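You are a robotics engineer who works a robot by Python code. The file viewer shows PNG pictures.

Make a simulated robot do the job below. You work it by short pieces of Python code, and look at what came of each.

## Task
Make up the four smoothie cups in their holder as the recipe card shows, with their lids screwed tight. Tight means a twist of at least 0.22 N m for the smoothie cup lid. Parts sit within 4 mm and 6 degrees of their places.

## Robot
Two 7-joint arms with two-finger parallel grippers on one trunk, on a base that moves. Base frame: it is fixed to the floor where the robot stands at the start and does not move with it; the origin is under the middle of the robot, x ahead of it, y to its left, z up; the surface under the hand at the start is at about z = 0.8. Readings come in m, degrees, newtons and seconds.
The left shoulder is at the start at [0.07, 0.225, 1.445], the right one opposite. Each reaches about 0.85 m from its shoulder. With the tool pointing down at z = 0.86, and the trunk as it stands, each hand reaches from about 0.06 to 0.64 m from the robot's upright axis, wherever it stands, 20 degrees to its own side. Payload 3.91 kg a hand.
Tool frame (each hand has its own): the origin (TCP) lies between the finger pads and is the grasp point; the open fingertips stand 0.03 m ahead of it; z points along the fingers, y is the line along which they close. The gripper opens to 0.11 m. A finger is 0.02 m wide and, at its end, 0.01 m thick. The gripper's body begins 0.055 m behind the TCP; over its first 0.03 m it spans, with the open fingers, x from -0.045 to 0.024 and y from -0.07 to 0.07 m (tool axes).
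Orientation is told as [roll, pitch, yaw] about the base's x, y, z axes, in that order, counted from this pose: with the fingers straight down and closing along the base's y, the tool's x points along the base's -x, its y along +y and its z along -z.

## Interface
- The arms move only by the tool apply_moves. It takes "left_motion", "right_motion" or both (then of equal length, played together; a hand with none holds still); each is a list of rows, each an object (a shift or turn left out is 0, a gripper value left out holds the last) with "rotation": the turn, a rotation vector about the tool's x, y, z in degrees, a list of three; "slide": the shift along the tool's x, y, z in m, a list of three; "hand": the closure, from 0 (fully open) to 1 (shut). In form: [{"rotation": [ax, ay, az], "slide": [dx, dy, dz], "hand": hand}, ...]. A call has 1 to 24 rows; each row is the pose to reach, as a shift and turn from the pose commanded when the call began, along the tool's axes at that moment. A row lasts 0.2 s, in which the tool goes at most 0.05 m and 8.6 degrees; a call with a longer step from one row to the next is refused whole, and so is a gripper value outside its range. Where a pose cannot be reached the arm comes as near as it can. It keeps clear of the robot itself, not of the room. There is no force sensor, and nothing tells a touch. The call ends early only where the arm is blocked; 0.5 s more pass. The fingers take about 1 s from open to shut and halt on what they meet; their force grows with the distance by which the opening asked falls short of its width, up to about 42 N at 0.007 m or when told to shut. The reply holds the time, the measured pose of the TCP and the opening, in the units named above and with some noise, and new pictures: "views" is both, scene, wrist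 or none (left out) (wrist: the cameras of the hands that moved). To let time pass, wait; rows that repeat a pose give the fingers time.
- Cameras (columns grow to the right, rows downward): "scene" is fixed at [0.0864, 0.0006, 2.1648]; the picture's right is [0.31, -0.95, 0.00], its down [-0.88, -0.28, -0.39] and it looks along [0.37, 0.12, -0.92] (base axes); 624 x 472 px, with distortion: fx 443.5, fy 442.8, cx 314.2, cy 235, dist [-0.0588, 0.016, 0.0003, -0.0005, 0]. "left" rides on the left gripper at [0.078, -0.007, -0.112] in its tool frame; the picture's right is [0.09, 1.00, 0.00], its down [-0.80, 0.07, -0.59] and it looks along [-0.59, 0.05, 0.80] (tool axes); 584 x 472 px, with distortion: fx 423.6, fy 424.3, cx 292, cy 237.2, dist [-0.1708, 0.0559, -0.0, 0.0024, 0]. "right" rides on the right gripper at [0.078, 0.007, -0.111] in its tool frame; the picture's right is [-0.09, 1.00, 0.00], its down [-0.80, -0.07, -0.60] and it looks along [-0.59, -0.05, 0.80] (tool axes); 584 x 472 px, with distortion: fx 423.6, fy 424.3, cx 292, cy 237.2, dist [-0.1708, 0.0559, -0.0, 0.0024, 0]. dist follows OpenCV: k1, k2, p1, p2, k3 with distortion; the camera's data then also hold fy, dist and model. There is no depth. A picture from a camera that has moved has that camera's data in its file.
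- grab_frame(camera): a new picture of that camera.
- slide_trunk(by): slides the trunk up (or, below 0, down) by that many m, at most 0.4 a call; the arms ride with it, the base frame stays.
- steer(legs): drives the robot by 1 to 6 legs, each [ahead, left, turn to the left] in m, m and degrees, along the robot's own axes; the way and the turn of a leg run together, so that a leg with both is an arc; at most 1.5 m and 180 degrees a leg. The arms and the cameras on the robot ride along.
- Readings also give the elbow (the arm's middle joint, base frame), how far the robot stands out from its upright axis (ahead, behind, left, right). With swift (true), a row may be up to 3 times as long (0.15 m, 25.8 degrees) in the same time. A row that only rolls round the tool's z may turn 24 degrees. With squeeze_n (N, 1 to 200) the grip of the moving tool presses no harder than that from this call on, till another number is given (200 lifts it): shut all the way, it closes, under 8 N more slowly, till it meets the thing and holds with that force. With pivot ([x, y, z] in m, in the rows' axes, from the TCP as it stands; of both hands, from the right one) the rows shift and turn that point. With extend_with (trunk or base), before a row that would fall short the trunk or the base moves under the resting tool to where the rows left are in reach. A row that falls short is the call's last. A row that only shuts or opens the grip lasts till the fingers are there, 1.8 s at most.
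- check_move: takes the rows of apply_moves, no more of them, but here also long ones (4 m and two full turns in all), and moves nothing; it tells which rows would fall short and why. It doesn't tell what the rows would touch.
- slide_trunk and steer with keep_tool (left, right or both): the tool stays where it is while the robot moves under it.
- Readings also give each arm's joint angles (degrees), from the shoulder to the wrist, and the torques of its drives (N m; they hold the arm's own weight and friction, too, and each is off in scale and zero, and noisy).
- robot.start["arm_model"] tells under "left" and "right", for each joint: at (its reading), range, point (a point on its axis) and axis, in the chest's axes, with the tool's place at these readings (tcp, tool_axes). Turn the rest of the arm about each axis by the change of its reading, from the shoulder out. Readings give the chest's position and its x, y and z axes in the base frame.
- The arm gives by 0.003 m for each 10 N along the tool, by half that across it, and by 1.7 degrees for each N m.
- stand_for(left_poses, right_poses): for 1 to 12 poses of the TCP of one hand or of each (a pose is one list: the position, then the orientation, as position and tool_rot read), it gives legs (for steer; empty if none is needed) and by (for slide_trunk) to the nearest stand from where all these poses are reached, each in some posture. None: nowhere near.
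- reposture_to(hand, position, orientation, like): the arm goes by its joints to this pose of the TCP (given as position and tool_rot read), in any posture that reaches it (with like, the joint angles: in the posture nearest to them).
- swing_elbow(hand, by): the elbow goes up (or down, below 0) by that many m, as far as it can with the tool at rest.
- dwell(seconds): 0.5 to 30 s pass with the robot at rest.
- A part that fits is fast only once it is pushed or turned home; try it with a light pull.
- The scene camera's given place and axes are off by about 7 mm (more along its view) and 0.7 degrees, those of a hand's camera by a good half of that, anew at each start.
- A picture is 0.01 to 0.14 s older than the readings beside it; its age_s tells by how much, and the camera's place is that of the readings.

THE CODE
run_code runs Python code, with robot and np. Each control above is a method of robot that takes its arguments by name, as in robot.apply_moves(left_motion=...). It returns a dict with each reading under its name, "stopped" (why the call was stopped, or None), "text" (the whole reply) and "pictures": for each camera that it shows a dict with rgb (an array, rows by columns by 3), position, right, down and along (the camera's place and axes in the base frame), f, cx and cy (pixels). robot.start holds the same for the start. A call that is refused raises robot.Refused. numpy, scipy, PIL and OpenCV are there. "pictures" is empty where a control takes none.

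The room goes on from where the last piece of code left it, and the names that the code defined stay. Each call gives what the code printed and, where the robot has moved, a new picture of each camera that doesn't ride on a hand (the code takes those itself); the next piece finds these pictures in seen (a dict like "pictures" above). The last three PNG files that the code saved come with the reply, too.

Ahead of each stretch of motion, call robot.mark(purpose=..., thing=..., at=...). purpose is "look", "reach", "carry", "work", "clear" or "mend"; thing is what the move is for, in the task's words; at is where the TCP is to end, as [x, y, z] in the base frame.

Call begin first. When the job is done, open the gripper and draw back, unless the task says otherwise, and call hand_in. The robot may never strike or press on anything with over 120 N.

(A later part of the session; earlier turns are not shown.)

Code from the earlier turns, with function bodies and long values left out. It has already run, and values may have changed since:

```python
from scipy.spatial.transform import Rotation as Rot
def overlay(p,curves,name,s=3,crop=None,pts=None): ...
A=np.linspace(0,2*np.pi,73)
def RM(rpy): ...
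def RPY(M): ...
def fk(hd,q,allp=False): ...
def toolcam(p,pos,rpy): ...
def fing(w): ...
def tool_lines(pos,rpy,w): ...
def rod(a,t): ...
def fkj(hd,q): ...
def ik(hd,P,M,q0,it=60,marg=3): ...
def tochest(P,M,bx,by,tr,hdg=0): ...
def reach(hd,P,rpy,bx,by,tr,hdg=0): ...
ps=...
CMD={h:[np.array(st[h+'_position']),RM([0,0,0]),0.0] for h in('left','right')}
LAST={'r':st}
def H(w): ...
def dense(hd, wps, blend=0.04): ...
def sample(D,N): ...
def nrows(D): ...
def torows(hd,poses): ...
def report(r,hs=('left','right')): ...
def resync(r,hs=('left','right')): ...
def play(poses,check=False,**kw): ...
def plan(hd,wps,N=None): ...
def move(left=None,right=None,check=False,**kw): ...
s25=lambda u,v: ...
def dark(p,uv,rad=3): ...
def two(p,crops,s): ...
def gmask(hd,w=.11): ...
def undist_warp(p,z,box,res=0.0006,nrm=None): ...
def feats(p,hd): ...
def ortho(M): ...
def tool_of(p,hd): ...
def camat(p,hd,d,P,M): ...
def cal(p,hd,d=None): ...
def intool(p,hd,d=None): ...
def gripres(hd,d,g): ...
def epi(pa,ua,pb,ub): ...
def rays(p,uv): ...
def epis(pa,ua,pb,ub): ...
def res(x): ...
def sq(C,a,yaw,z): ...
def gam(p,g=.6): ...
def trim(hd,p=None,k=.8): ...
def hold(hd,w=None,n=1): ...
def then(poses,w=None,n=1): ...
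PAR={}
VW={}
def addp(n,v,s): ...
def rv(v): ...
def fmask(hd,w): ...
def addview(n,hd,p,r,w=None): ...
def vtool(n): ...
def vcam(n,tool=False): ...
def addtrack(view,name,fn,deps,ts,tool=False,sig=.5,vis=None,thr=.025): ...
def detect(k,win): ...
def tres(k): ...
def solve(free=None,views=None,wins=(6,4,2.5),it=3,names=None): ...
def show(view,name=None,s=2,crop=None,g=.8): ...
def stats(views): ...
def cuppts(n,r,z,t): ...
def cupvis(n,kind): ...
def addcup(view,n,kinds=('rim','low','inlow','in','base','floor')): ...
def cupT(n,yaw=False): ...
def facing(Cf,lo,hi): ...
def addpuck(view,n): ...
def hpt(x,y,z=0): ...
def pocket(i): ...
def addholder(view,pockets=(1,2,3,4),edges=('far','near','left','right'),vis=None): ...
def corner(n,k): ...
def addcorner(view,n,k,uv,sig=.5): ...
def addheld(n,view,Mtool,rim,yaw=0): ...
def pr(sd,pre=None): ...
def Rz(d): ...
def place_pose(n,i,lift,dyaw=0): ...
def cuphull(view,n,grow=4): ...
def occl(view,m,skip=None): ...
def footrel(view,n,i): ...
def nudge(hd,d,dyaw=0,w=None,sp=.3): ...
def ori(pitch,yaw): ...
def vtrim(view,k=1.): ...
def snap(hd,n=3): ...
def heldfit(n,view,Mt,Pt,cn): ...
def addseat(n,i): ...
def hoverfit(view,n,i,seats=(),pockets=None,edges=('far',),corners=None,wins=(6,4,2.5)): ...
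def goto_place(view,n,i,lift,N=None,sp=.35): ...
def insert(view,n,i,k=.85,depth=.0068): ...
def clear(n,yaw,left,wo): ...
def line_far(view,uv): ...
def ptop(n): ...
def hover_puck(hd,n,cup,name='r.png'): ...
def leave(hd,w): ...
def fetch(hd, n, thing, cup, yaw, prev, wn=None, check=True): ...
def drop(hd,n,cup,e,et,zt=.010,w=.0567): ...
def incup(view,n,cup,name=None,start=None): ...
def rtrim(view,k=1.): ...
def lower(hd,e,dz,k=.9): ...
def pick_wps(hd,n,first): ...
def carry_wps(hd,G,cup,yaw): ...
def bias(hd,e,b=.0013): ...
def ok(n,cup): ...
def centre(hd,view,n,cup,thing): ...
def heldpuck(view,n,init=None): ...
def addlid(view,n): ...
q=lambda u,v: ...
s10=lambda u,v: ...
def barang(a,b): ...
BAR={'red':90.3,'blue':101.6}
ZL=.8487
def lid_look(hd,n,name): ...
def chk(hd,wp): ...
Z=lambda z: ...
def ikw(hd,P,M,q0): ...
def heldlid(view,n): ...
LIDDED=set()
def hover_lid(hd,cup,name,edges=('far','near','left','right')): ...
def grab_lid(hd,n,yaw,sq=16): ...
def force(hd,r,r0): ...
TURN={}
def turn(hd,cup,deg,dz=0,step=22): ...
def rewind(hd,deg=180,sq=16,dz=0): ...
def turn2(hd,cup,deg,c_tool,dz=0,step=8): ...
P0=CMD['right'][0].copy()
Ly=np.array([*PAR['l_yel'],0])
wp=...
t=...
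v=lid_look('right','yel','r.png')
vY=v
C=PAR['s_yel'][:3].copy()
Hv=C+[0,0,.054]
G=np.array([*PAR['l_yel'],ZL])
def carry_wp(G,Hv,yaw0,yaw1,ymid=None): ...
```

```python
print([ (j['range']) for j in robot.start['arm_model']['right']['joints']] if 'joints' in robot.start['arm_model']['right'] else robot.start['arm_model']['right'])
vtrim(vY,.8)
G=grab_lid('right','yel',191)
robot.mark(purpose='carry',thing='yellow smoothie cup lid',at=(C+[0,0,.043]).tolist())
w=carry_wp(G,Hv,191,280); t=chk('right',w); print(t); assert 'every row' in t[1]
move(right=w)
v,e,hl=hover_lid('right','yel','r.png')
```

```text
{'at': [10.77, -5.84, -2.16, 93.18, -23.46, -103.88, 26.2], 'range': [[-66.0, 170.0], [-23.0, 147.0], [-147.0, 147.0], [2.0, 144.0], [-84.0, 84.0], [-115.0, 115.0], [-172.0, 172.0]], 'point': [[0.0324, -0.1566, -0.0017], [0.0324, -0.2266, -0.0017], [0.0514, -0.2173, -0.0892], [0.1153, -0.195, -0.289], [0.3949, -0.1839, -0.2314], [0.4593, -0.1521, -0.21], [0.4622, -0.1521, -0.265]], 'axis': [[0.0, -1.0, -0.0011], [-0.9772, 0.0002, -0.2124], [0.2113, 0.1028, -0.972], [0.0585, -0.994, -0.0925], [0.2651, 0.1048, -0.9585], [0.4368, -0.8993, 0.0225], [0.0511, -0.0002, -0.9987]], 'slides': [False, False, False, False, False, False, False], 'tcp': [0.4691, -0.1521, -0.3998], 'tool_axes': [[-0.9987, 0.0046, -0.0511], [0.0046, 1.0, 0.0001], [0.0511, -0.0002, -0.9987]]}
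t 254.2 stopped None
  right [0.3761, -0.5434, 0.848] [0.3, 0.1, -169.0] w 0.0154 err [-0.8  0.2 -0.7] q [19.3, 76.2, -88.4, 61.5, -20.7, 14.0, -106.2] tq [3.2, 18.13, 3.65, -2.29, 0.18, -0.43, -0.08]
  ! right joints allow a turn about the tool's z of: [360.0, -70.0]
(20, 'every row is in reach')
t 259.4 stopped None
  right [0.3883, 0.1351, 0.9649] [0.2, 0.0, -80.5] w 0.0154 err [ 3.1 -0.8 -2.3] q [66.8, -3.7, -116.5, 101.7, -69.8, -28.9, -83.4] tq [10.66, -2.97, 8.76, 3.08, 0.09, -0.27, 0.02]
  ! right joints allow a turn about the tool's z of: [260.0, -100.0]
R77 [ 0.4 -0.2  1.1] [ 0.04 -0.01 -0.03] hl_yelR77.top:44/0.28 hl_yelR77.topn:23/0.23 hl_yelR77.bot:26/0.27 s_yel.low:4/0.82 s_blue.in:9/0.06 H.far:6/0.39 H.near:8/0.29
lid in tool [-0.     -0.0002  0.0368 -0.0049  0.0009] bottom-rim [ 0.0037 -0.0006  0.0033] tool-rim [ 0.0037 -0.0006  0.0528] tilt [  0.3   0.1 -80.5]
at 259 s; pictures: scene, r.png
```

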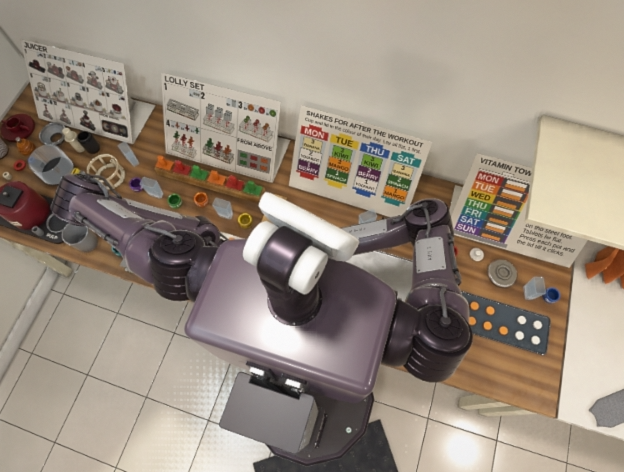

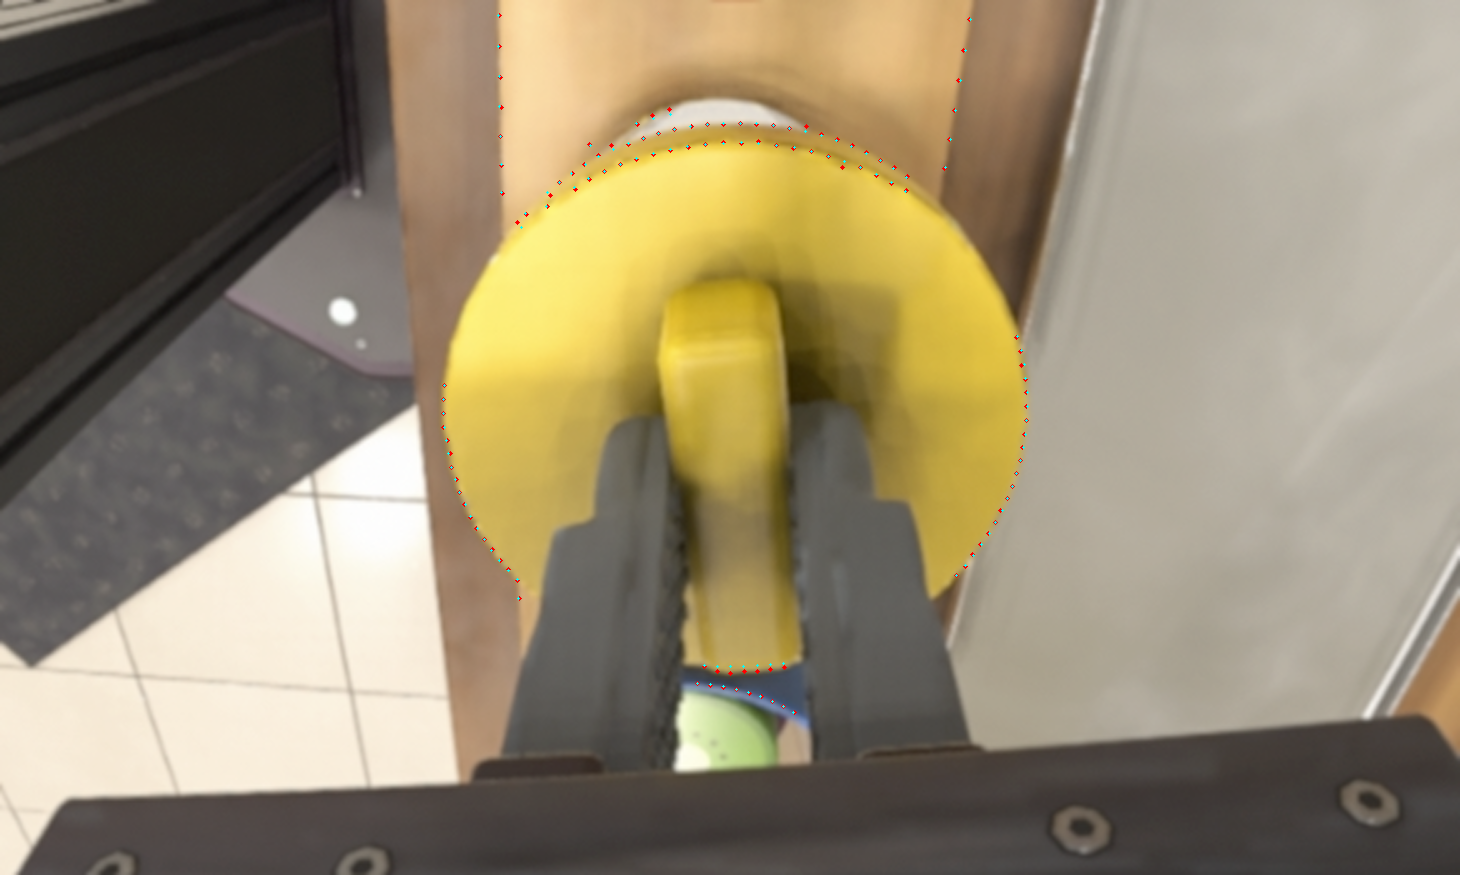

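```python
P,M,g=CMD['right']; cx=np.array([-.95*e[0],-.95*e[1],0])
r0=LAST['r']
r=play({'right':[(P+cx+[0,0,-.0005],M,g),(P+cx+[0,0,-.004],M,g),(P+cx+[0,0,-.0075],M,g),(P+cx+[0,0,-.0103],M,g)]})
print(force('right',r,r0))
v,e,hl=hover_lid('right','yel','r.png')
```

```text
t 260.7 stopped None
  right [0.3842, 0.1383, 0.9569] [0.2, 0.4, -80.5] w 0.0154 err [2.5 1.8 0. ] q [65.8, -3.9, -117.5, 100.7, -68.0, -29.7, -84.5] tq [10.67, -1.3, 6.53, 2.69, -0.1, -0.05, -0.12]
  ! right joints allow a turn about the tool's z of: [270.0, -100.0]
[0.2 1.4 5.2]
R78 [ 0.9 -0.3  1.2] [-0.   -0.02 -0.08] hl_yelR78.top:45/0.41 hl_yelR78.topn:25/1.27 hl_yelR78.bot:27/0.27 s_red.rim:7/0.98 s_blue.in:7/0.05 H.far:6/0.14 H.near:6/0.24
lid in tool [-0.0008  0.0001  0.0359 -0.0155  0.0002] bottom-rim [-0.0002  0.0017 -0.004 ] tool-rim [-0.0005  0.0022  0.0446] tilt [  0.1   0.5 -80.6]
at 261 s; pictures: scene, r.png
```

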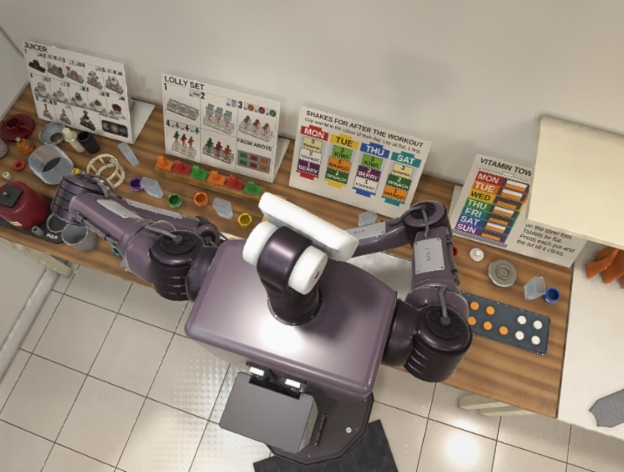

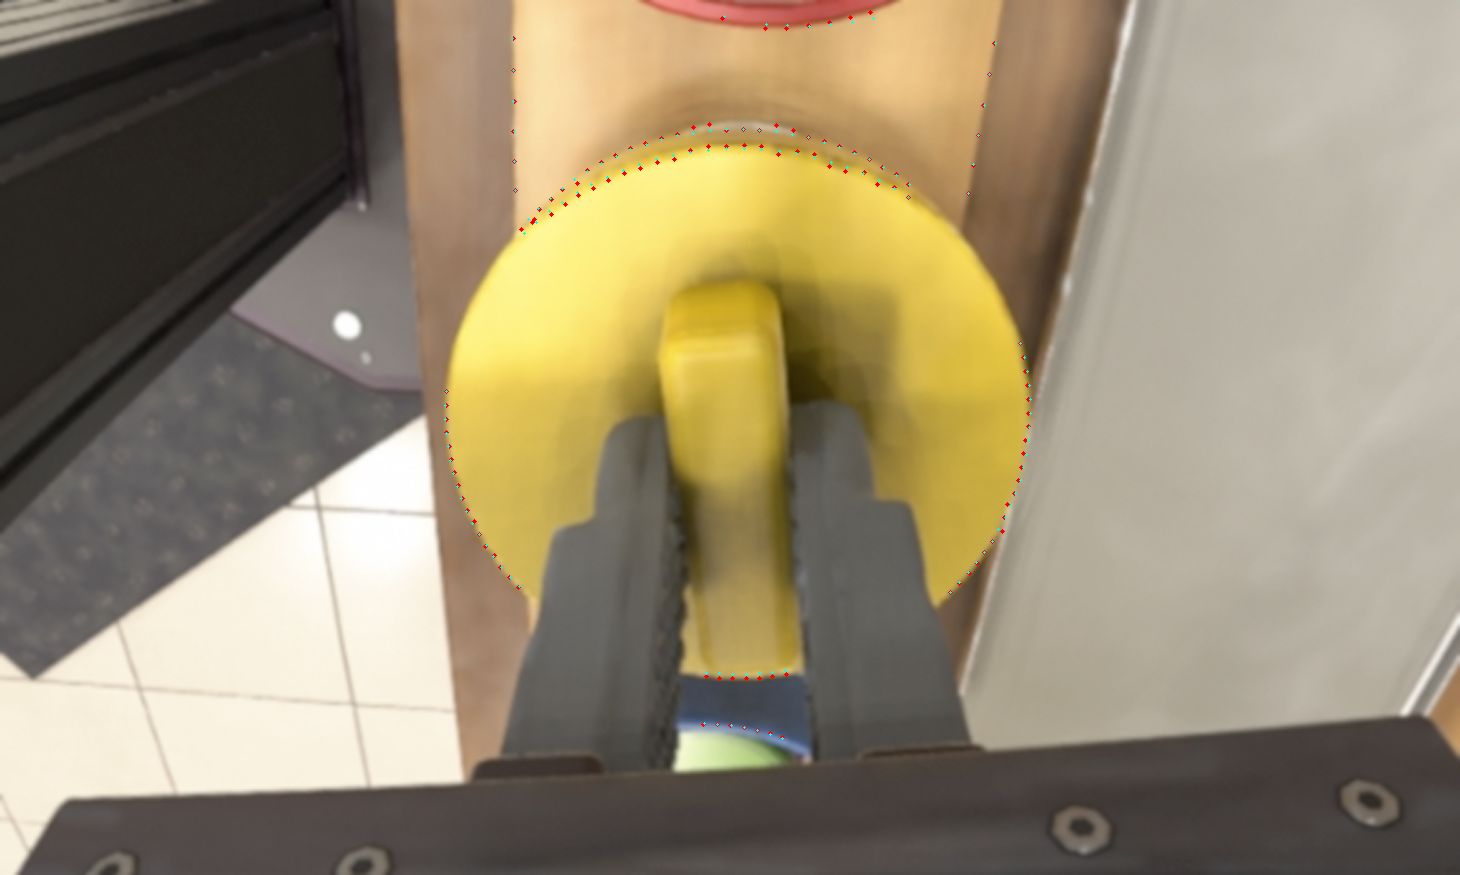

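```python
def turn3(hd,cup,deg,shift,step=22):
    P,M,g=CMD[hd]; shift=np.array(shift,float); a=min(8,deg)
    n=int(np.ceil((deg-a)/step-1e-9)); ang=[a]+list(np.linspace(a,deg,n+1)[1:])
    mot=[{'slide':(M.T@shift).tolist(),'rotation':[0,0,float(x)],'hand':float(g)} for x in ang]
    r=robot.apply_moves(**{hd+'_motion':mot}); CMD[hd]=[P+shift,M@rv(np.array([0,0,np.radians(deg)])),g]; report(r,[hd]); TURN[cup]=TURN.get(cup,0)+deg
    lag=np.degrees(Rot.from_matrix(RM(r[hd+'_tool_rot']).T@CMD[hd][1]).as_rotvec())
    print('  turned',TURN[cup],'lag',lag.round(2),'tq7',r[hd+'_joint torques'][6],'z',r[hd+'_position'][2]); return r
robot.mark(purpose='work',thing='yellow smoothie cup lid',at=(C+[0,0,.042]).tolist())
r=turn3('right','yel',200,[.0003,-.0016,-.0012])
v,e,hl=hover_lid('right','yel','r.png')
```

```text
t 263.3 stopped None
  right [0.3842, 0.1356, 0.9551] [-0.1, -0.2, 79.5] w 0.0154 err [ 2.2  0.7 -0.6] q [60.0, -0.6, -112.7, 99.5, -72.1, -34.2, 111.3] tq [11.02, -3.12, 8.36, 3.55, -0.1, -0.34, -0.02]
  ! right joints allow a turn about the tool's z of: [70.0, -160.0]
  turned 200 lag [-0.1  0.2 -0.5] tq7 -0.02 z 0.9551
R79 [ 0.7 -0.   0.6] [-0.05 -0.04  0.15] hl_yelR79.top:45/0.33 hl_yelR79.topn:22/0.20 hl_yelR79.bot:26/0.24 s_red.low:5/1.70 s_blue.rim:15/0.31 H.far:7/0.10 H.near:14/0.07
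lid in tool [-0.0002  0.      0.0362 -0.0091 -0.0017] bottom-rim [-0.0002 -0.0011 -0.0073] tool-rim [-0.0003 -0.0015  0.0416] tilt [-0.1 -0.1 79.7]
at 263 s; pictures: scene, r.png
```

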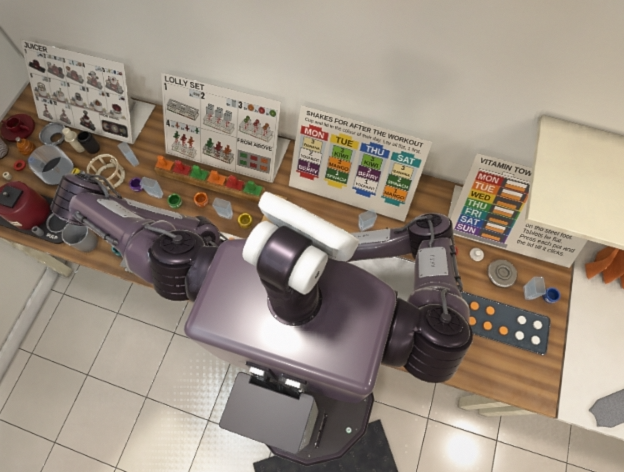

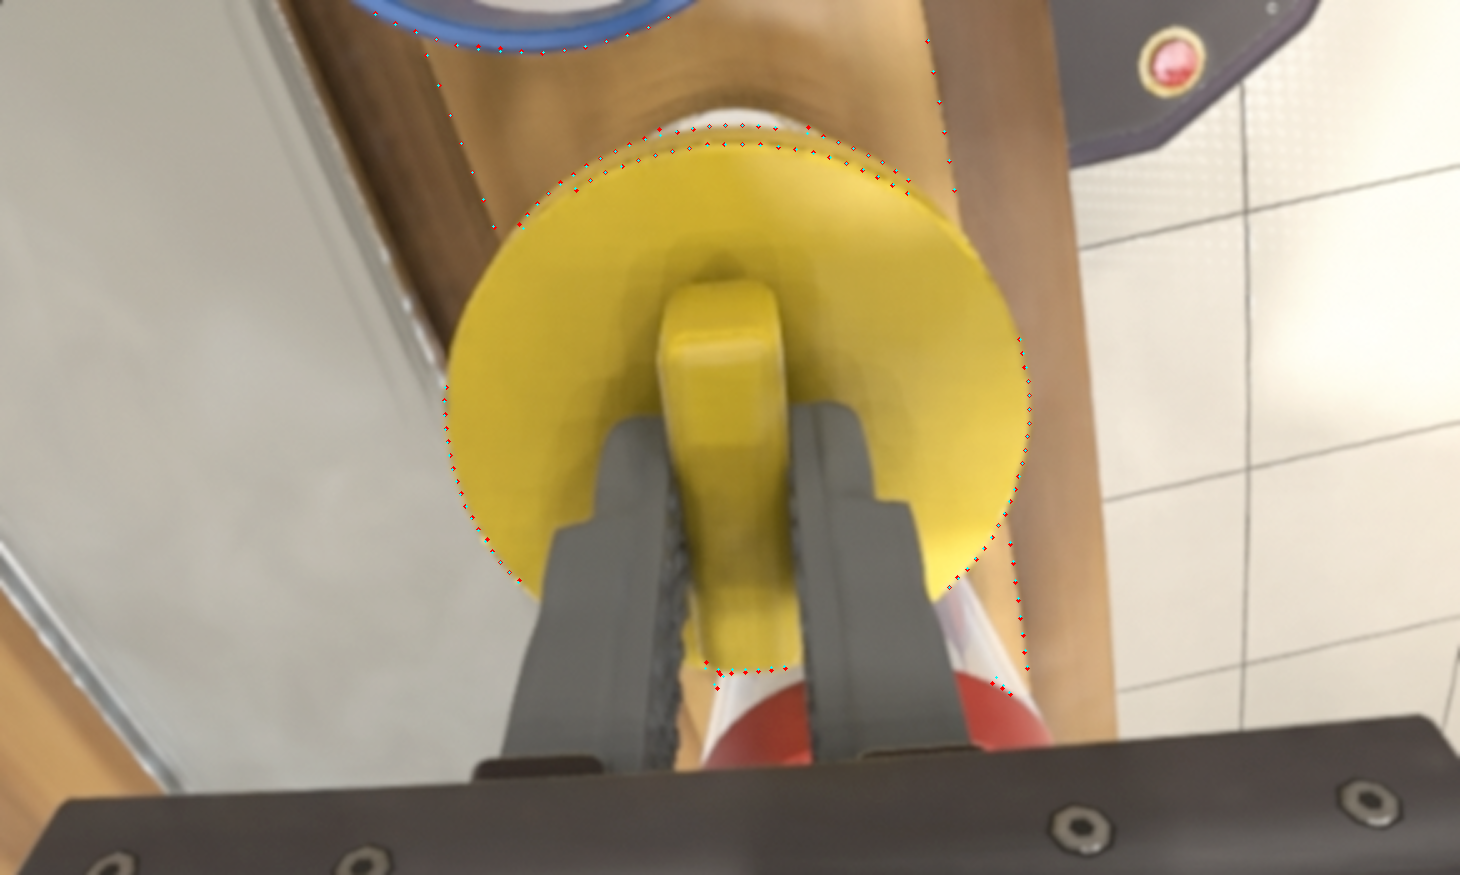

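```python
r=rewind('right',180,dz=0)
assert .012<r['right_grip_width']<.017
r=turn3('right','yel',125,[0,0,-.001])
v,e,hl=hover_lid('right','yel','r.png')
```

```text
t 269.9 stopped None
  right [0.3845, 0.1361, 0.9556] [0.0, -0.1, -100.3] w 0.0152 err [ 2.5  1.2 -0.1] q [72.5, -8.2, -123.9, 101.4, -61.8, -24.0, -60.4] tq [11.24, -2.14, 8.6, 2.19, 0.3, -0.42, -0.05]
  ! right joints allow a turn about the tool's z of: [250.0, -80.0]
t 271.9 stopped None
  right [0.3843, 0.1361, 0.9543] [-0.1, 0.1, 134.7] w 0.0152 err [ 2.3  1.2 -0.4] q [59.9, -1.0, -112.8, 99.0, -72.3, -34.2, 56.3] tq [11.03, -3.53, 8.58, 2.67, -0.18, -0.39, -0.15]
  ! right joints allow a turn about the tool's z of: [120.0, -150.0]
  turned 325 lag [-0.1 -0.1 -0.3] tq7 -0.15 z 0.9543
R80 [ 0.8 -0.1  0.1] [-0.1  -0.19 -0.05] hl_yelR80.top:45/0.36 hl_yelR80.topn:22/0.41 hl_yelR80.bot:26/0.27 s_red.low:6/0.96 s_red.inlow:3/1.27 s_red.in:2/2.15 s_blue.rim:22/0.34 s_blue.low:4/0.13 s_blue.inlow:19/0.13 H.far:26/0.39 H.near:4/0.06 H.left:1/0.28
lid in tool [-0.0002 -0.0001  0.0373 -0.0049 -0.0007] bottom-rim [ 0.0002  0.0001 -0.0098] tool-rim [-0.0001 -0.0001  0.0403] tilt [ -0.2   0.3 134.6]
at 272 s; pictures: scene, r.png
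```

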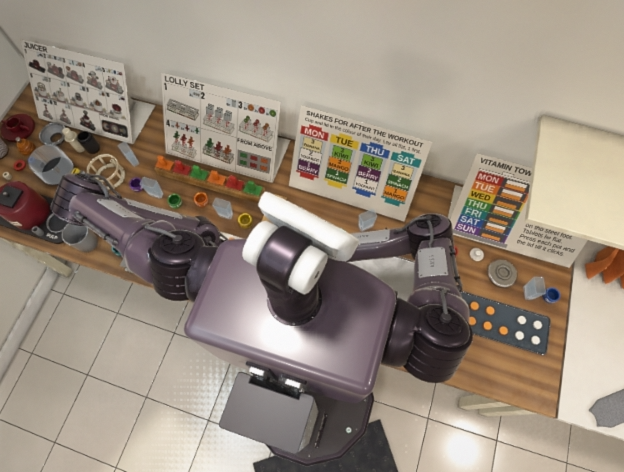

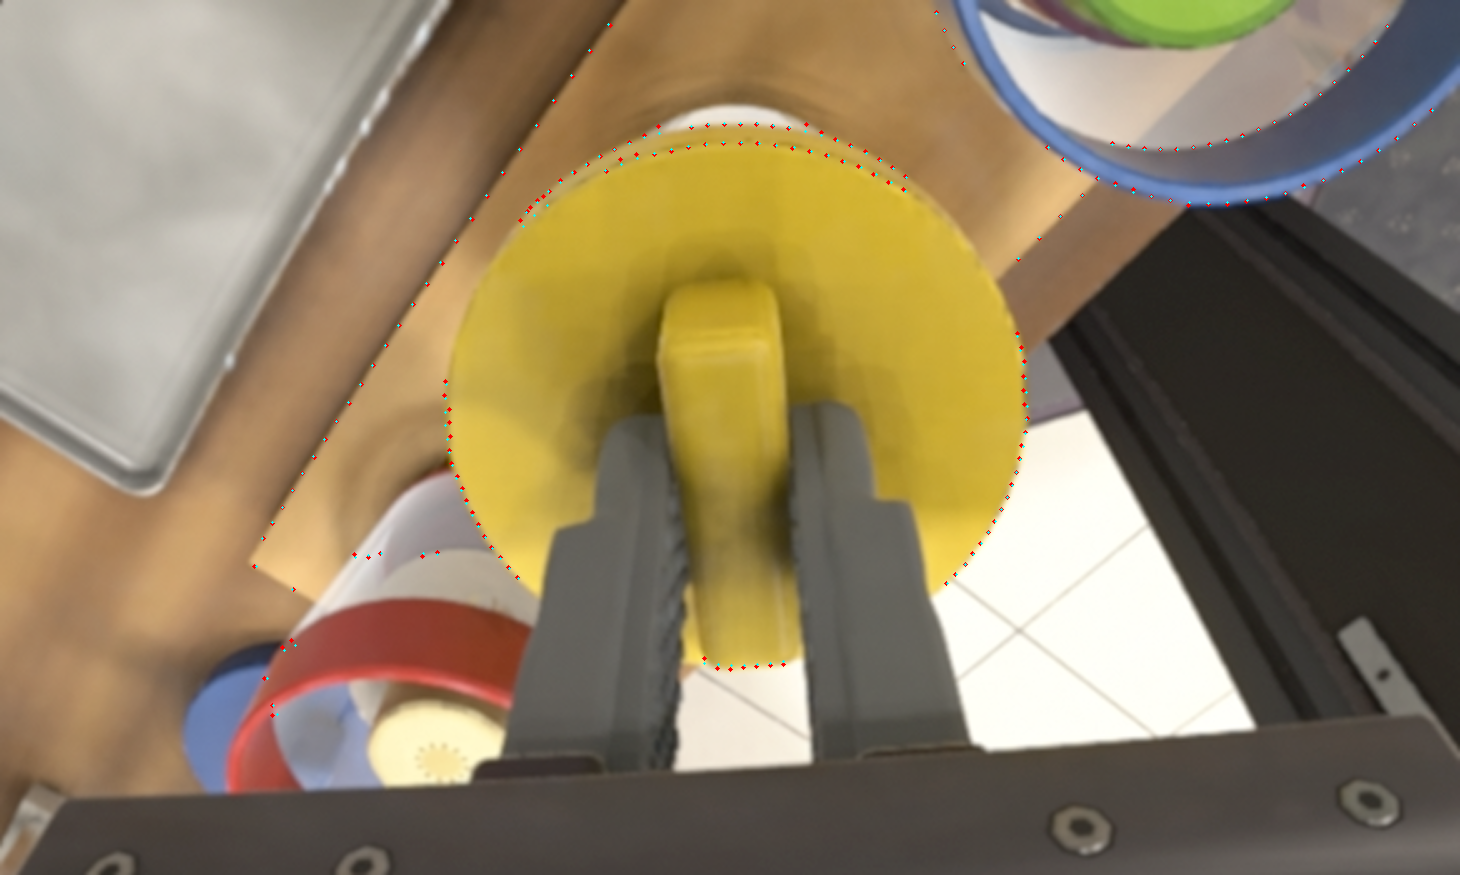

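```python
g=robot.grab_frame(camera='right'); print([k for k in g.keys()])
ZERO={'right':-.063,'left':-.047}; SG={'right':1,'left':-1}
def twist(hd,r,n=6):
    ts=[r[hd+'_joint torques'][6]]
    for i in range(n):
        g=robot.grab_frame(camera=hd)
        if hd+'_joint torques' in g: ts.append(g[hd+'_joint torques'][6])
    return SG[hd]*(np.mean(ts)-ZERO[hd]),len(ts)
print(twist('right',LAST['r']))
r=turn2('right','yel',22,(0,0),dz=.0002); print(twist('right',r))
```

```text
['stopped', 'text', 'taken', 'pictures']
(np.float64(-0.087), 1)
t 272.9 None turned 347 lag -0.1 tq [9.98, -2.08, 7.8, 3.39, 0.0, -0.18, 0.08] z 0.9542 w 0.0152 j7 77.6
(np.float64(0.14300000000000002), 1)
at 273 s; pictures: scene
```

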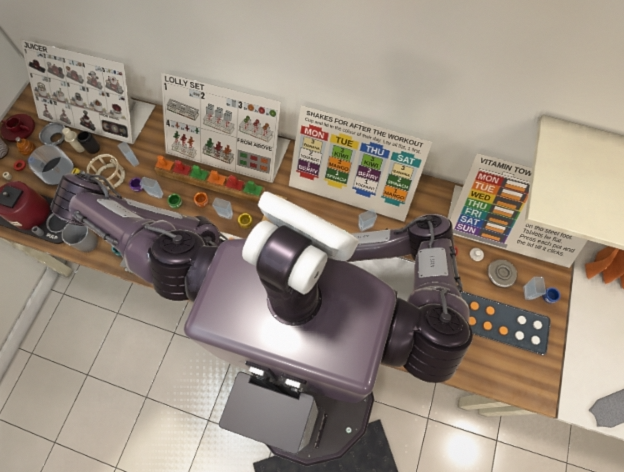

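```python
r=turn2('right','yel',13,(0,0),dz=.0001); print(twist('right',r,0))
```

```text
t 273.7 None turned 360 lag 0.5 tq [10.39, -1.65, 7.96, 2.51, -0.03, -0.35, 0.35] z 0.954 w 0.0158 j7 90.9
(np.float64(0.413), 1)
at 274 s; pictures: scene
```

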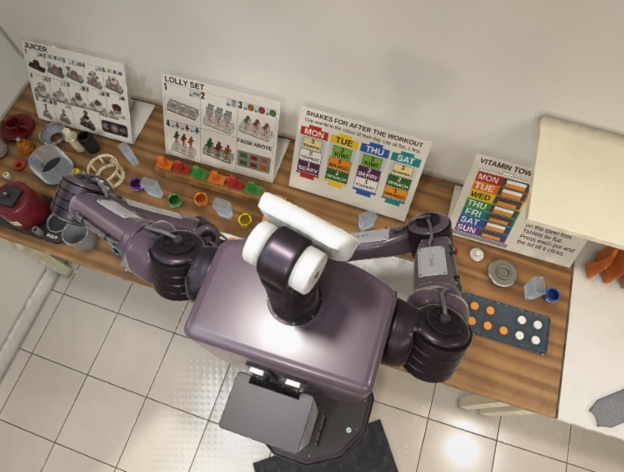

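```python
LIDDED.add('yel')
v,e,hl=hover_lid('right','yel','r.png')
CR=PAR['s_red'][:3].copy(); CB=PAR['s_blue'][:3].copy()
Lr=np.array([*PAR['l_red'],0]); Lb=np.array([*PAR['l_blue'],0]); print(Lr,Lb,BAR)
P0=CMD['right'][0].copy()
for y1 in (135,200,260):
    w=[(P0+[0,0,.04],None,None,1,0),(np.r_[CR[:2],.99],ori(0,y1),None,1,0),(CR+[0,0,.04],ori(0,y1),None,1,0)]
    print(y1,chk('right',w),ikw('right',CR+[0,0,.04],ori(0,y1),LAST['r']['right_joint angles']))
print(robot.stand_for(right_poses=[[*(CR+[0,0,.04]),0,0,-90],[*(CR+[0,0,.04]),0,0,100],[*(CR+[0,0,.085]),0,0,-90],[Lr[0],Lr[1],ZL,0,0,90]]))
print(robot.stand_for(left_poses=[[*(CR+[0,0,.04]),0,0,-90],[Lr[0],Lr[1],ZL,0,0,90],[Lr[0],Lr[1],1.0,0,0,90]]))
```

```text
R81 [1.4 0.2 0.2] [ 0.   -0.08  0.02] hl_yelR81.top:43/0.35 hl_yelR81.topn:22/0.16 hl_yelR81.bot:26/0.21 s_blue.rim:1/0.04 H.far:6/0.10 H.near:7/0.13
lid in tool [-0.0003 -0.      0.037  -0.0051 -0.0003] bottom-rim [ 0.0004  0.0005 -0.0092] tool-rim [0.0003 0.     0.0406] tilt [ -0.3  -0.1 100.4]
[ 0.3845 -0.1783  0.    ] [0.3837 0.3693 0.    ] {'red': 90.3, 'blue': 101.6, 'teal': 86.8, 'yel': 11.0}
135 (8, "right hand would fall short: row 6, 7, 8 (row 6: the arm would meet the robot's body; short by 0.009 m and 3.0 degrees; another posture of the arm reaches the last pose; with extend_with the robot looks for a place from which the ") (array([  60.,  -20., -111.,   78.,  -73.,  -25.,   54.]), np.float64(0.0), array([ 0.452, -0.021,  1.304]))
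200 (16, "right hand would fall short: row 13, 14, 15, 16 (row 13: the arm would meet the robot's body; short by 0.004 m and 4.0 degrees; the last pose is in reach with the trunk moved by -0.1 m; with extend_with the robot looks for a place") (array([  60.,  -20., -111.,   78.,  -73.,  -25.,  -11.]), np.float64(0.0001), array([ 0.452, -0.021,  1.304]))
260 (23, "right hand would fall short: row 18, 20, 21, 22, 23 (row 18: the arm would meet the robot's body; short by 0.005 m and 8.0 degrees; the last pose is in reach with the trunk moved by -0.1 m; with extend_with the robot looks for a p") (array([  60.,  -20., -111.,   78.,  -73.,  -25.,  -71.]), np.float64(0.0001), array([ 0.452, -0.021,  1.304]))
{'stopped': None, 'text': 'legs: [[0.0, 0.075, 0.0]]\nby: 0.0', 'legs': [[0.0, 0.075, 0.0]], 'by': 0.0, 'pictures': {}}
{'stopped': None, 'text': 'legs: [[0.075, -0.15, 0.0]]\nby: 0.0', 'legs': [[0.075, -0.15, 0.0]], 'by': 0.0, 'pictures': {}}
at 274 s; pictures: scene, r.png
```

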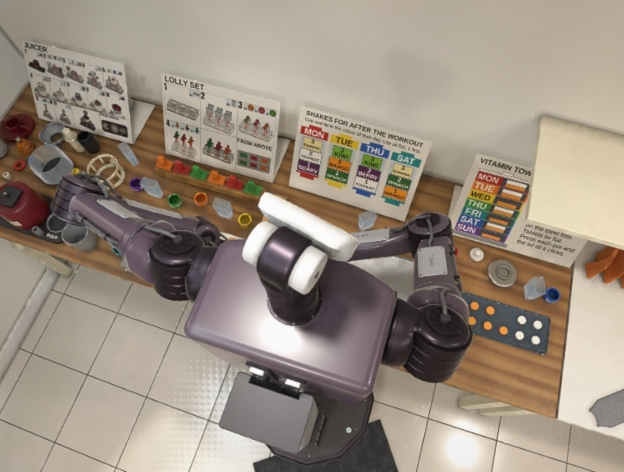

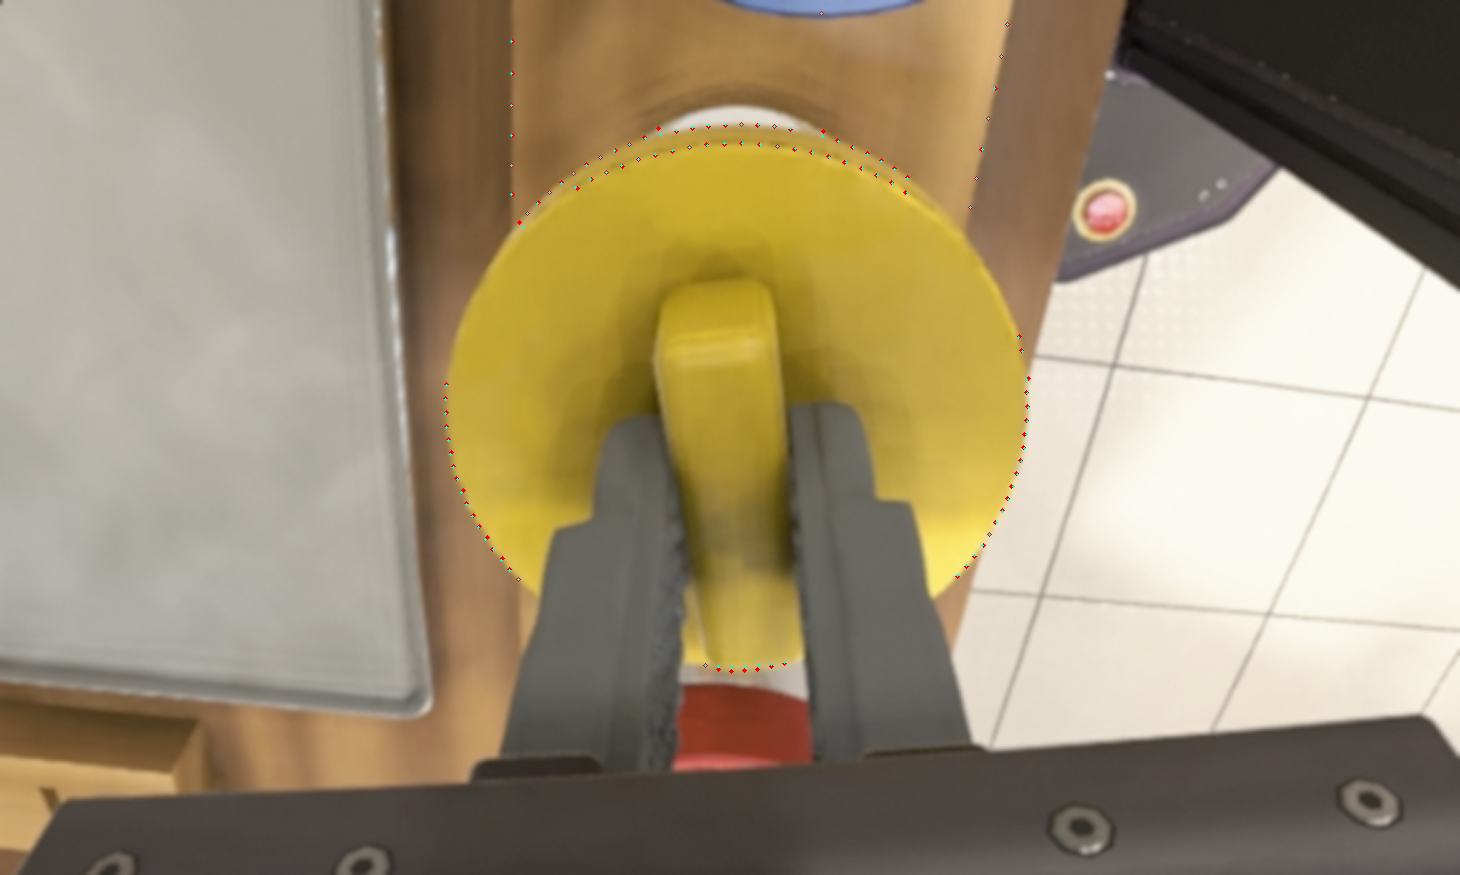

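```python
P0=CMD['right'][0].copy()
wp=[(P0+[0,0,.032],None,.032,.7,0),((P0[0],P0[1]-.04,.998),None,.032,1,.02),((Lr[0],Lr[1]+.03,.998),ori(0,90.3),.032,1,.03),((Lr[0],Lr[1],.93),ori(0,90.3),.032,.8)]
t=chk('right',wp); print(t); assert 'every row' in t[1]
robot.mark(purpose='clear',thing='yellow smoothie cup lid',at=(P0+[0,0,.032]).tolist())
play({'right':hold('right',.032)})
robot.mark(purpose='reach',thing='red smoothie cup lid',at=[Lr[0],Lr[1],.93])
move(right=wp)
vR=lid_look('right','red','r.png')
vB=lid_look('left','blue','l.png')
```

```text
(11, 'every row is in reach')
t 274.7 stopped None
  right [0.3851, 0.1344, 0.9526] [0.0, -0.1, 99.8] w 0.0327 err [ 3.1 -0.5 -1.8] q [60.3, -0.9, -113.0, 99.2, -71.9, -33.8, 91.2] tq [10.8, -2.69, 8.16, 3.31, 0.17, -0.11, -0.12]
  ! right joints allow a turn about the tool's z of: [90.0, -150.0]
t 277.4 stopped None
  right [0.3846, -0.1775, 0.9301] [-0.2, 0.2, 90.0] w 0.0327 err [0.1 0.8 0.1] q [61.5, 67.2, -125.5, 121.7, -34.2, -38.2, 37.8] tq [7.21, 5.62, 4.66, 4.28, 0.07, -0.32, 0.02]
  ! right joints allow a turn about the tool's z of: [140.0, -220.0]
R82 [-0.  -0.   0.9] [0. 0. 0.] l_red.top:48/0.36
red [ 0.3837 -0.1776] tool [ 0.3847 -0.1769  0.9305] cmd err [0.0002 0.0014 0.0005]
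L83 [0.  0.  0.2] [-0. -0.  0.] l_blue.top:51/0.17
blue [0.3838 0.369 ] tool [0.3818 0.3679 0.9317] cmd err [-0.0019 -0.0014  0.0017]
at 277 s; pictures: scene, r.png, l.png
```

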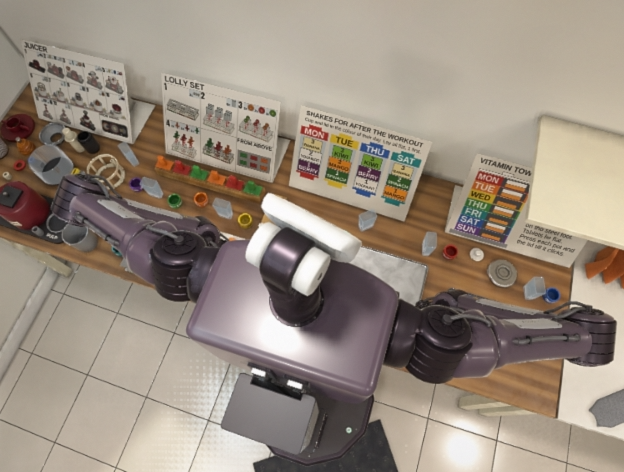

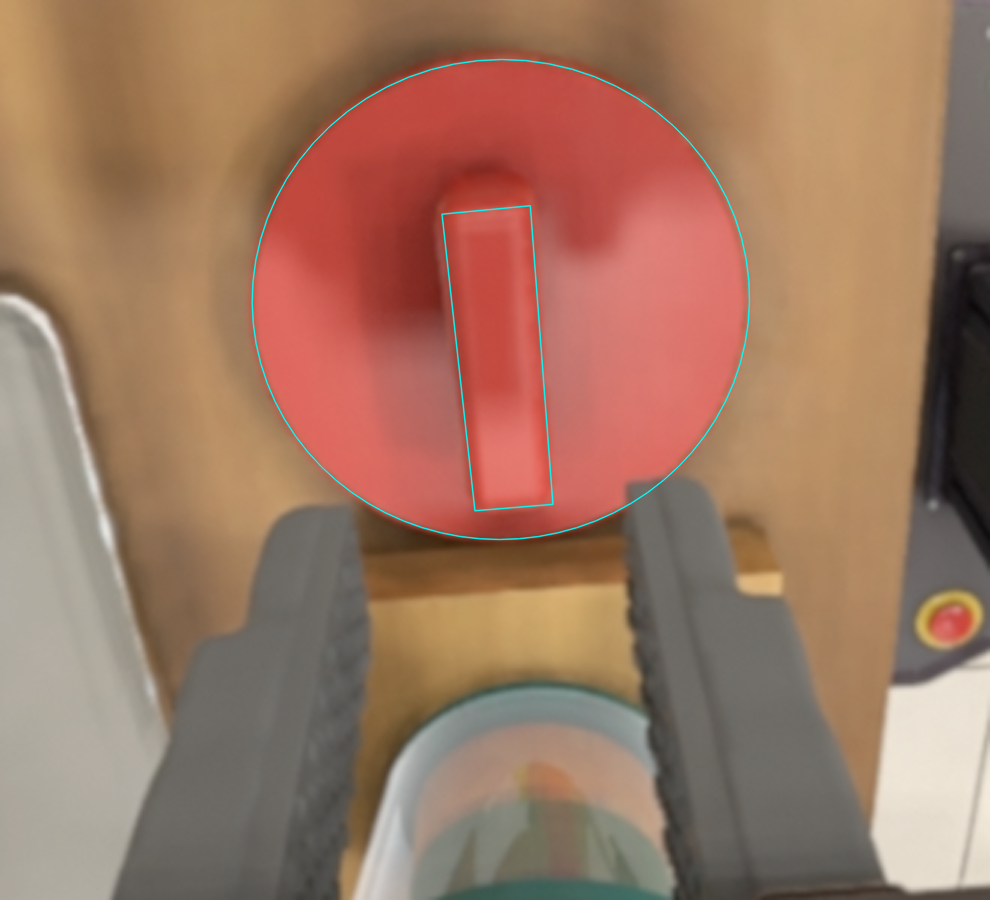

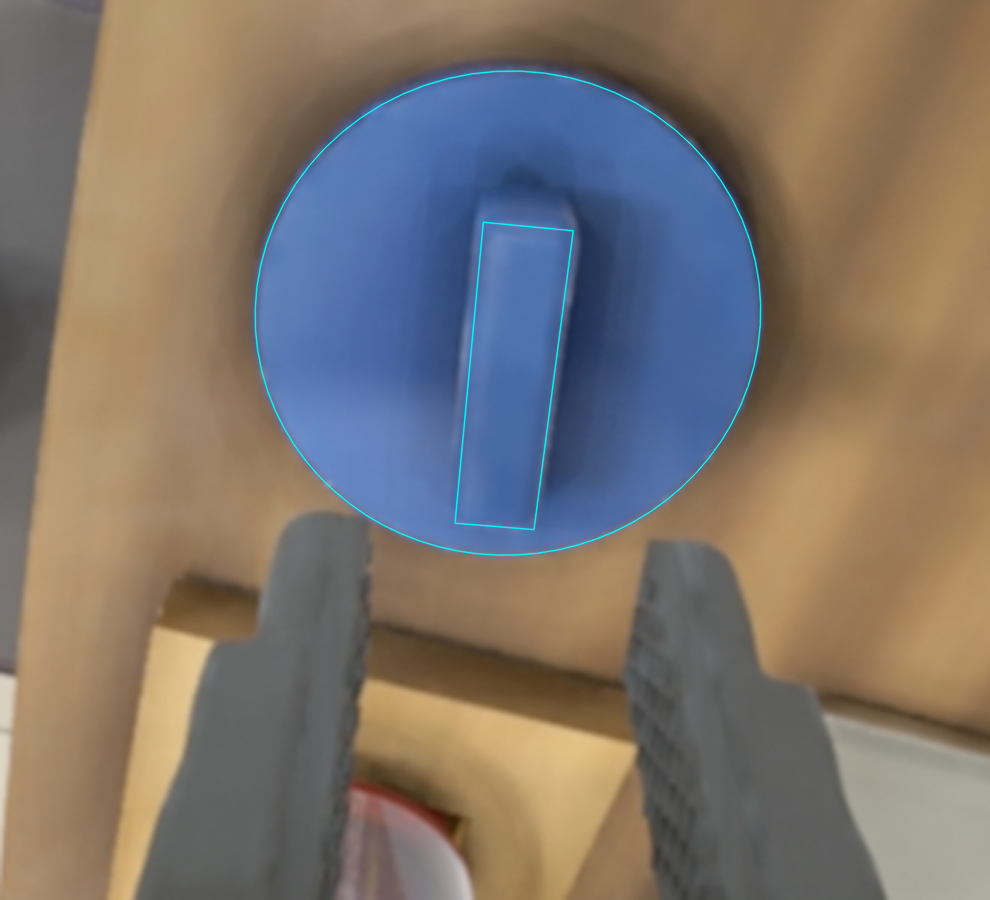

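```python
G=np.array([*PAR['l_blue'],ZL]); C=CB; Hv=C+[0,0,.054]; M=ori(0,-78.4)
def carry_b(G,Hv,M):
    return [(G+[0,0,.035],None,None,.7,0),((G[0],G[1],1.003),M,None,1,.035),((Hv[0],Hv[1],1.003),M,None,1,.02),(Hv+[0,0,.012],M,None,.7,0),(Hv,M,None,.3)]
t=chk('left',[(G,M,None,1,0)]+carry_b(G,Hv,M)); print(t); assert 'every row' in t[1]
t=chk('left',[((G[0],G[1],1.0),M,None,1,0),((Hv[0],Hv[1],1.0),M,None,1,0),(Hv,M,None,1,0),(Hv,ori(0,-178),None,1,0),(Hv,ori(0,-278),None,1,0)]); print(t); assert 'every row' in t[1]
ps=plan('left',[(G,M,None,1,0)]+carry_b(G,Hv,M))
print(np.array([p[0] for p in ps]).round(3))
```

```text
(16, 'every row is in reach')
(36, 'left hand would fall short: row 22, 23, 24 (row 22: joint 5, 7 at its end (1 is at the shoulder); short by 0.001 m and 110.0 degrees; another posture of the arm reaches the last pose; with extend_with the robot looks for a place f')
Traceback (most recent call last):
  File "code100", line 5, in <module>
    t=chk('left',[((G[0],G[1],1.0),M,None,1,0),((Hv[0],Hv[1],1.0),M,None,1,0),(Hv,M,None,1,0),(Hv,ori(0,-178),None,1,0),(Hv,ori(0,-278),None,1,0)]); print(t); assert 'every row' in t[1]
                                                                                                                                                                      ^^^^^^^^^^^^^^^^^^^
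AssertionError
at 277 s; pictures: scene
```

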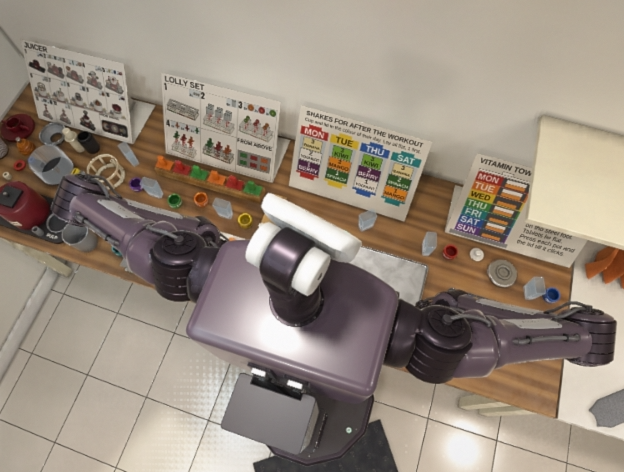

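```python
def chkscrew(hd,pre,Hv,a0,a1):
    P,M0,g=CMD[hd]; rows=[{'slide':(M0.T@(np.array(p)-P)).tolist(),'rotation':[0,0,float(a)]} for p,a in pre]
    rows+=[{'slide':(M0.T@(Hv-P)).tolist(),'rotation':[0,0,float(a)]} for a in np.linspace(a0,a1,12)]
    return robot.check_move(**{hd+'_motion':rows})['text'][:300]
t=chkscrew('left',[((G[0],G[1],1.0),0),((Hv[0],Hv[1]+.15,1.0),0),((Hv[0],Hv[1],1.0),0)],Hv-[0,0,.012],0,200); print(t); assert 'every row' in t
robot.mark(purpose='reach',thing='blue smoothie cup lid',at=G.tolist())
vtrim(vB,.7)
G=grab_lid('left','blue',-78.4)
robot.mark(purpose='carry',thing='blue smoothie cup lid',at=(C+[0,0,.043]).tolist())
move(left=carry_b(G,Hv,M))
v,e,hl=hover_lid('left','blue','l.png')
```

```text
every row is in reach
t 280.3 stopped None
  left [0.3837, 0.3691, 0.8485] [-0.2, 0.1, -78.3] w 0.0153 err [-0.1  0.1 -0.2] q [51.2, 62.7, -123.5, 105.9, -23.5, -32.3, 39.8] tq [5.15, 5.04, 1.68, 4.58, 0.0, -0.19, 0.0]
  ! left joints allow a turn about the tool's z of: [220.0, -140.0]
t 283.6 stopped None
  left [0.3835, 0.031, 0.9667] [0.1, 0.1, -78.4] w 0.0153 err [-1.3 -0.6 -0.2] q [66.5, -3.2, -117.1, 102.4, -70.8, -28.9, 117.9] tq [9.2, -3.34, 5.18, 3.23, 0.0, -0.03, -0.04]
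  ! left joints allow a turn about the tool's z of: [140.0, -60.0]
L84 [0.5 0.  0.2] [ 0.01 -0.03  0.02] hl_blueL84.top:5/0.97 hl_blueL84.topn:25/0.70 hl_blueL84.bot:27/0.53 H.far:5/0.05 H.near:13/0.07
lid in tool [ 0.0021 -0.0002  0.034  -0.0188 -0.0008] bottom-rim [-0.0007  0.0017  0.0077] tool-rim [-0.0002 -0.0002  0.0544] tilt [  0.1   0.1 -78.4]
at 284 s; pictures: scene, l.png
```

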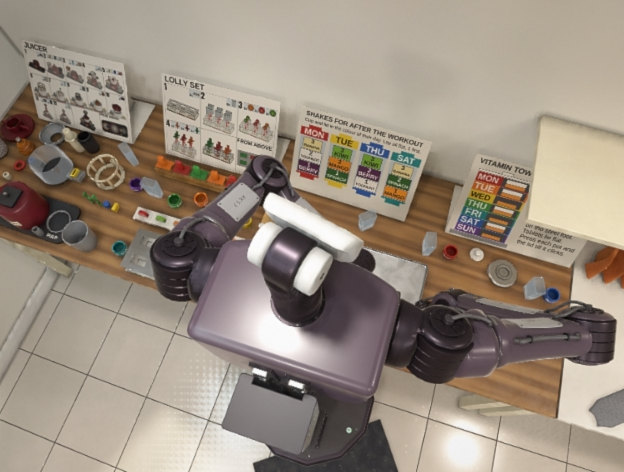

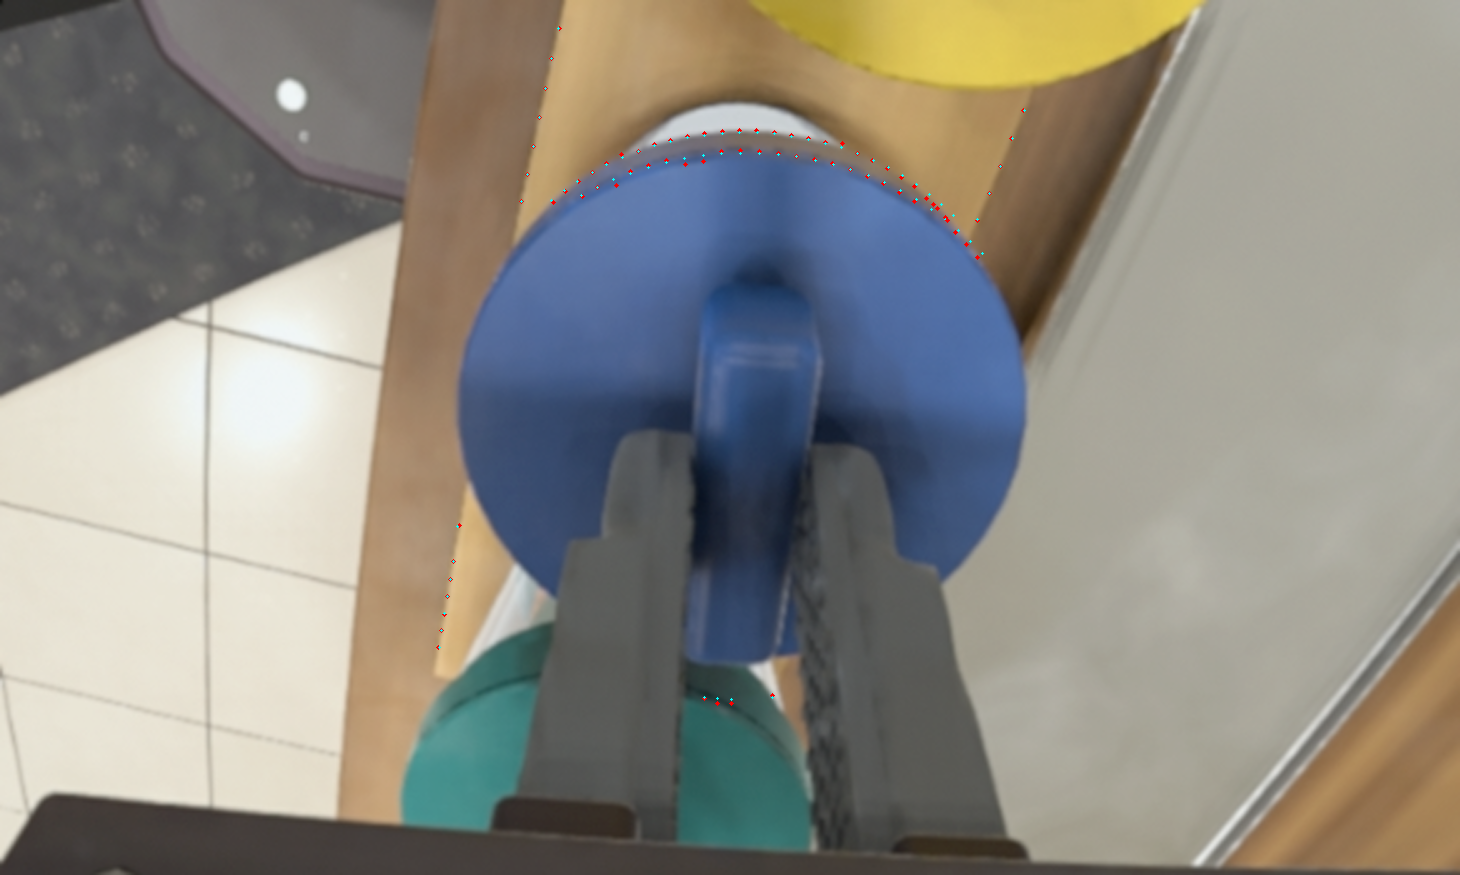

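```python
cam=vcam(v,True); print(PAR['lid'], ZL)
def lidpts(q,dz): 
    Rm=rv(np.array([q[4],q[3],0])); return q[:3]+np.c_[PAR['lid'][0]*np.cos(A),PAR['lid'][0]*np.sin(A),np.full(len(A),dz)]@Rm.T
q0=np.array([0,0,ZL-.8132,0,0])
overlay(gam(cam,.8),[lidpts(q0,0),lidpts(q0,PAR['lid'][1])],'l.png',3,(130,0,460,330))
import PIL.Image as I
im=(VW[v]['p']['rgb']).copy(); mk=VW[v]['mask']; print(mk.shape,mk.dtype); im[mk>0]=im[mk>0]//2+np.array([100,0,0],np.uint8); I.fromarray(im).resize((1168,944)).save('m.png')
```

```text
[0.0458 0.0127] 0.8487
(472, 584) uint8
at 284 s; pictures: l.png, m.png
```

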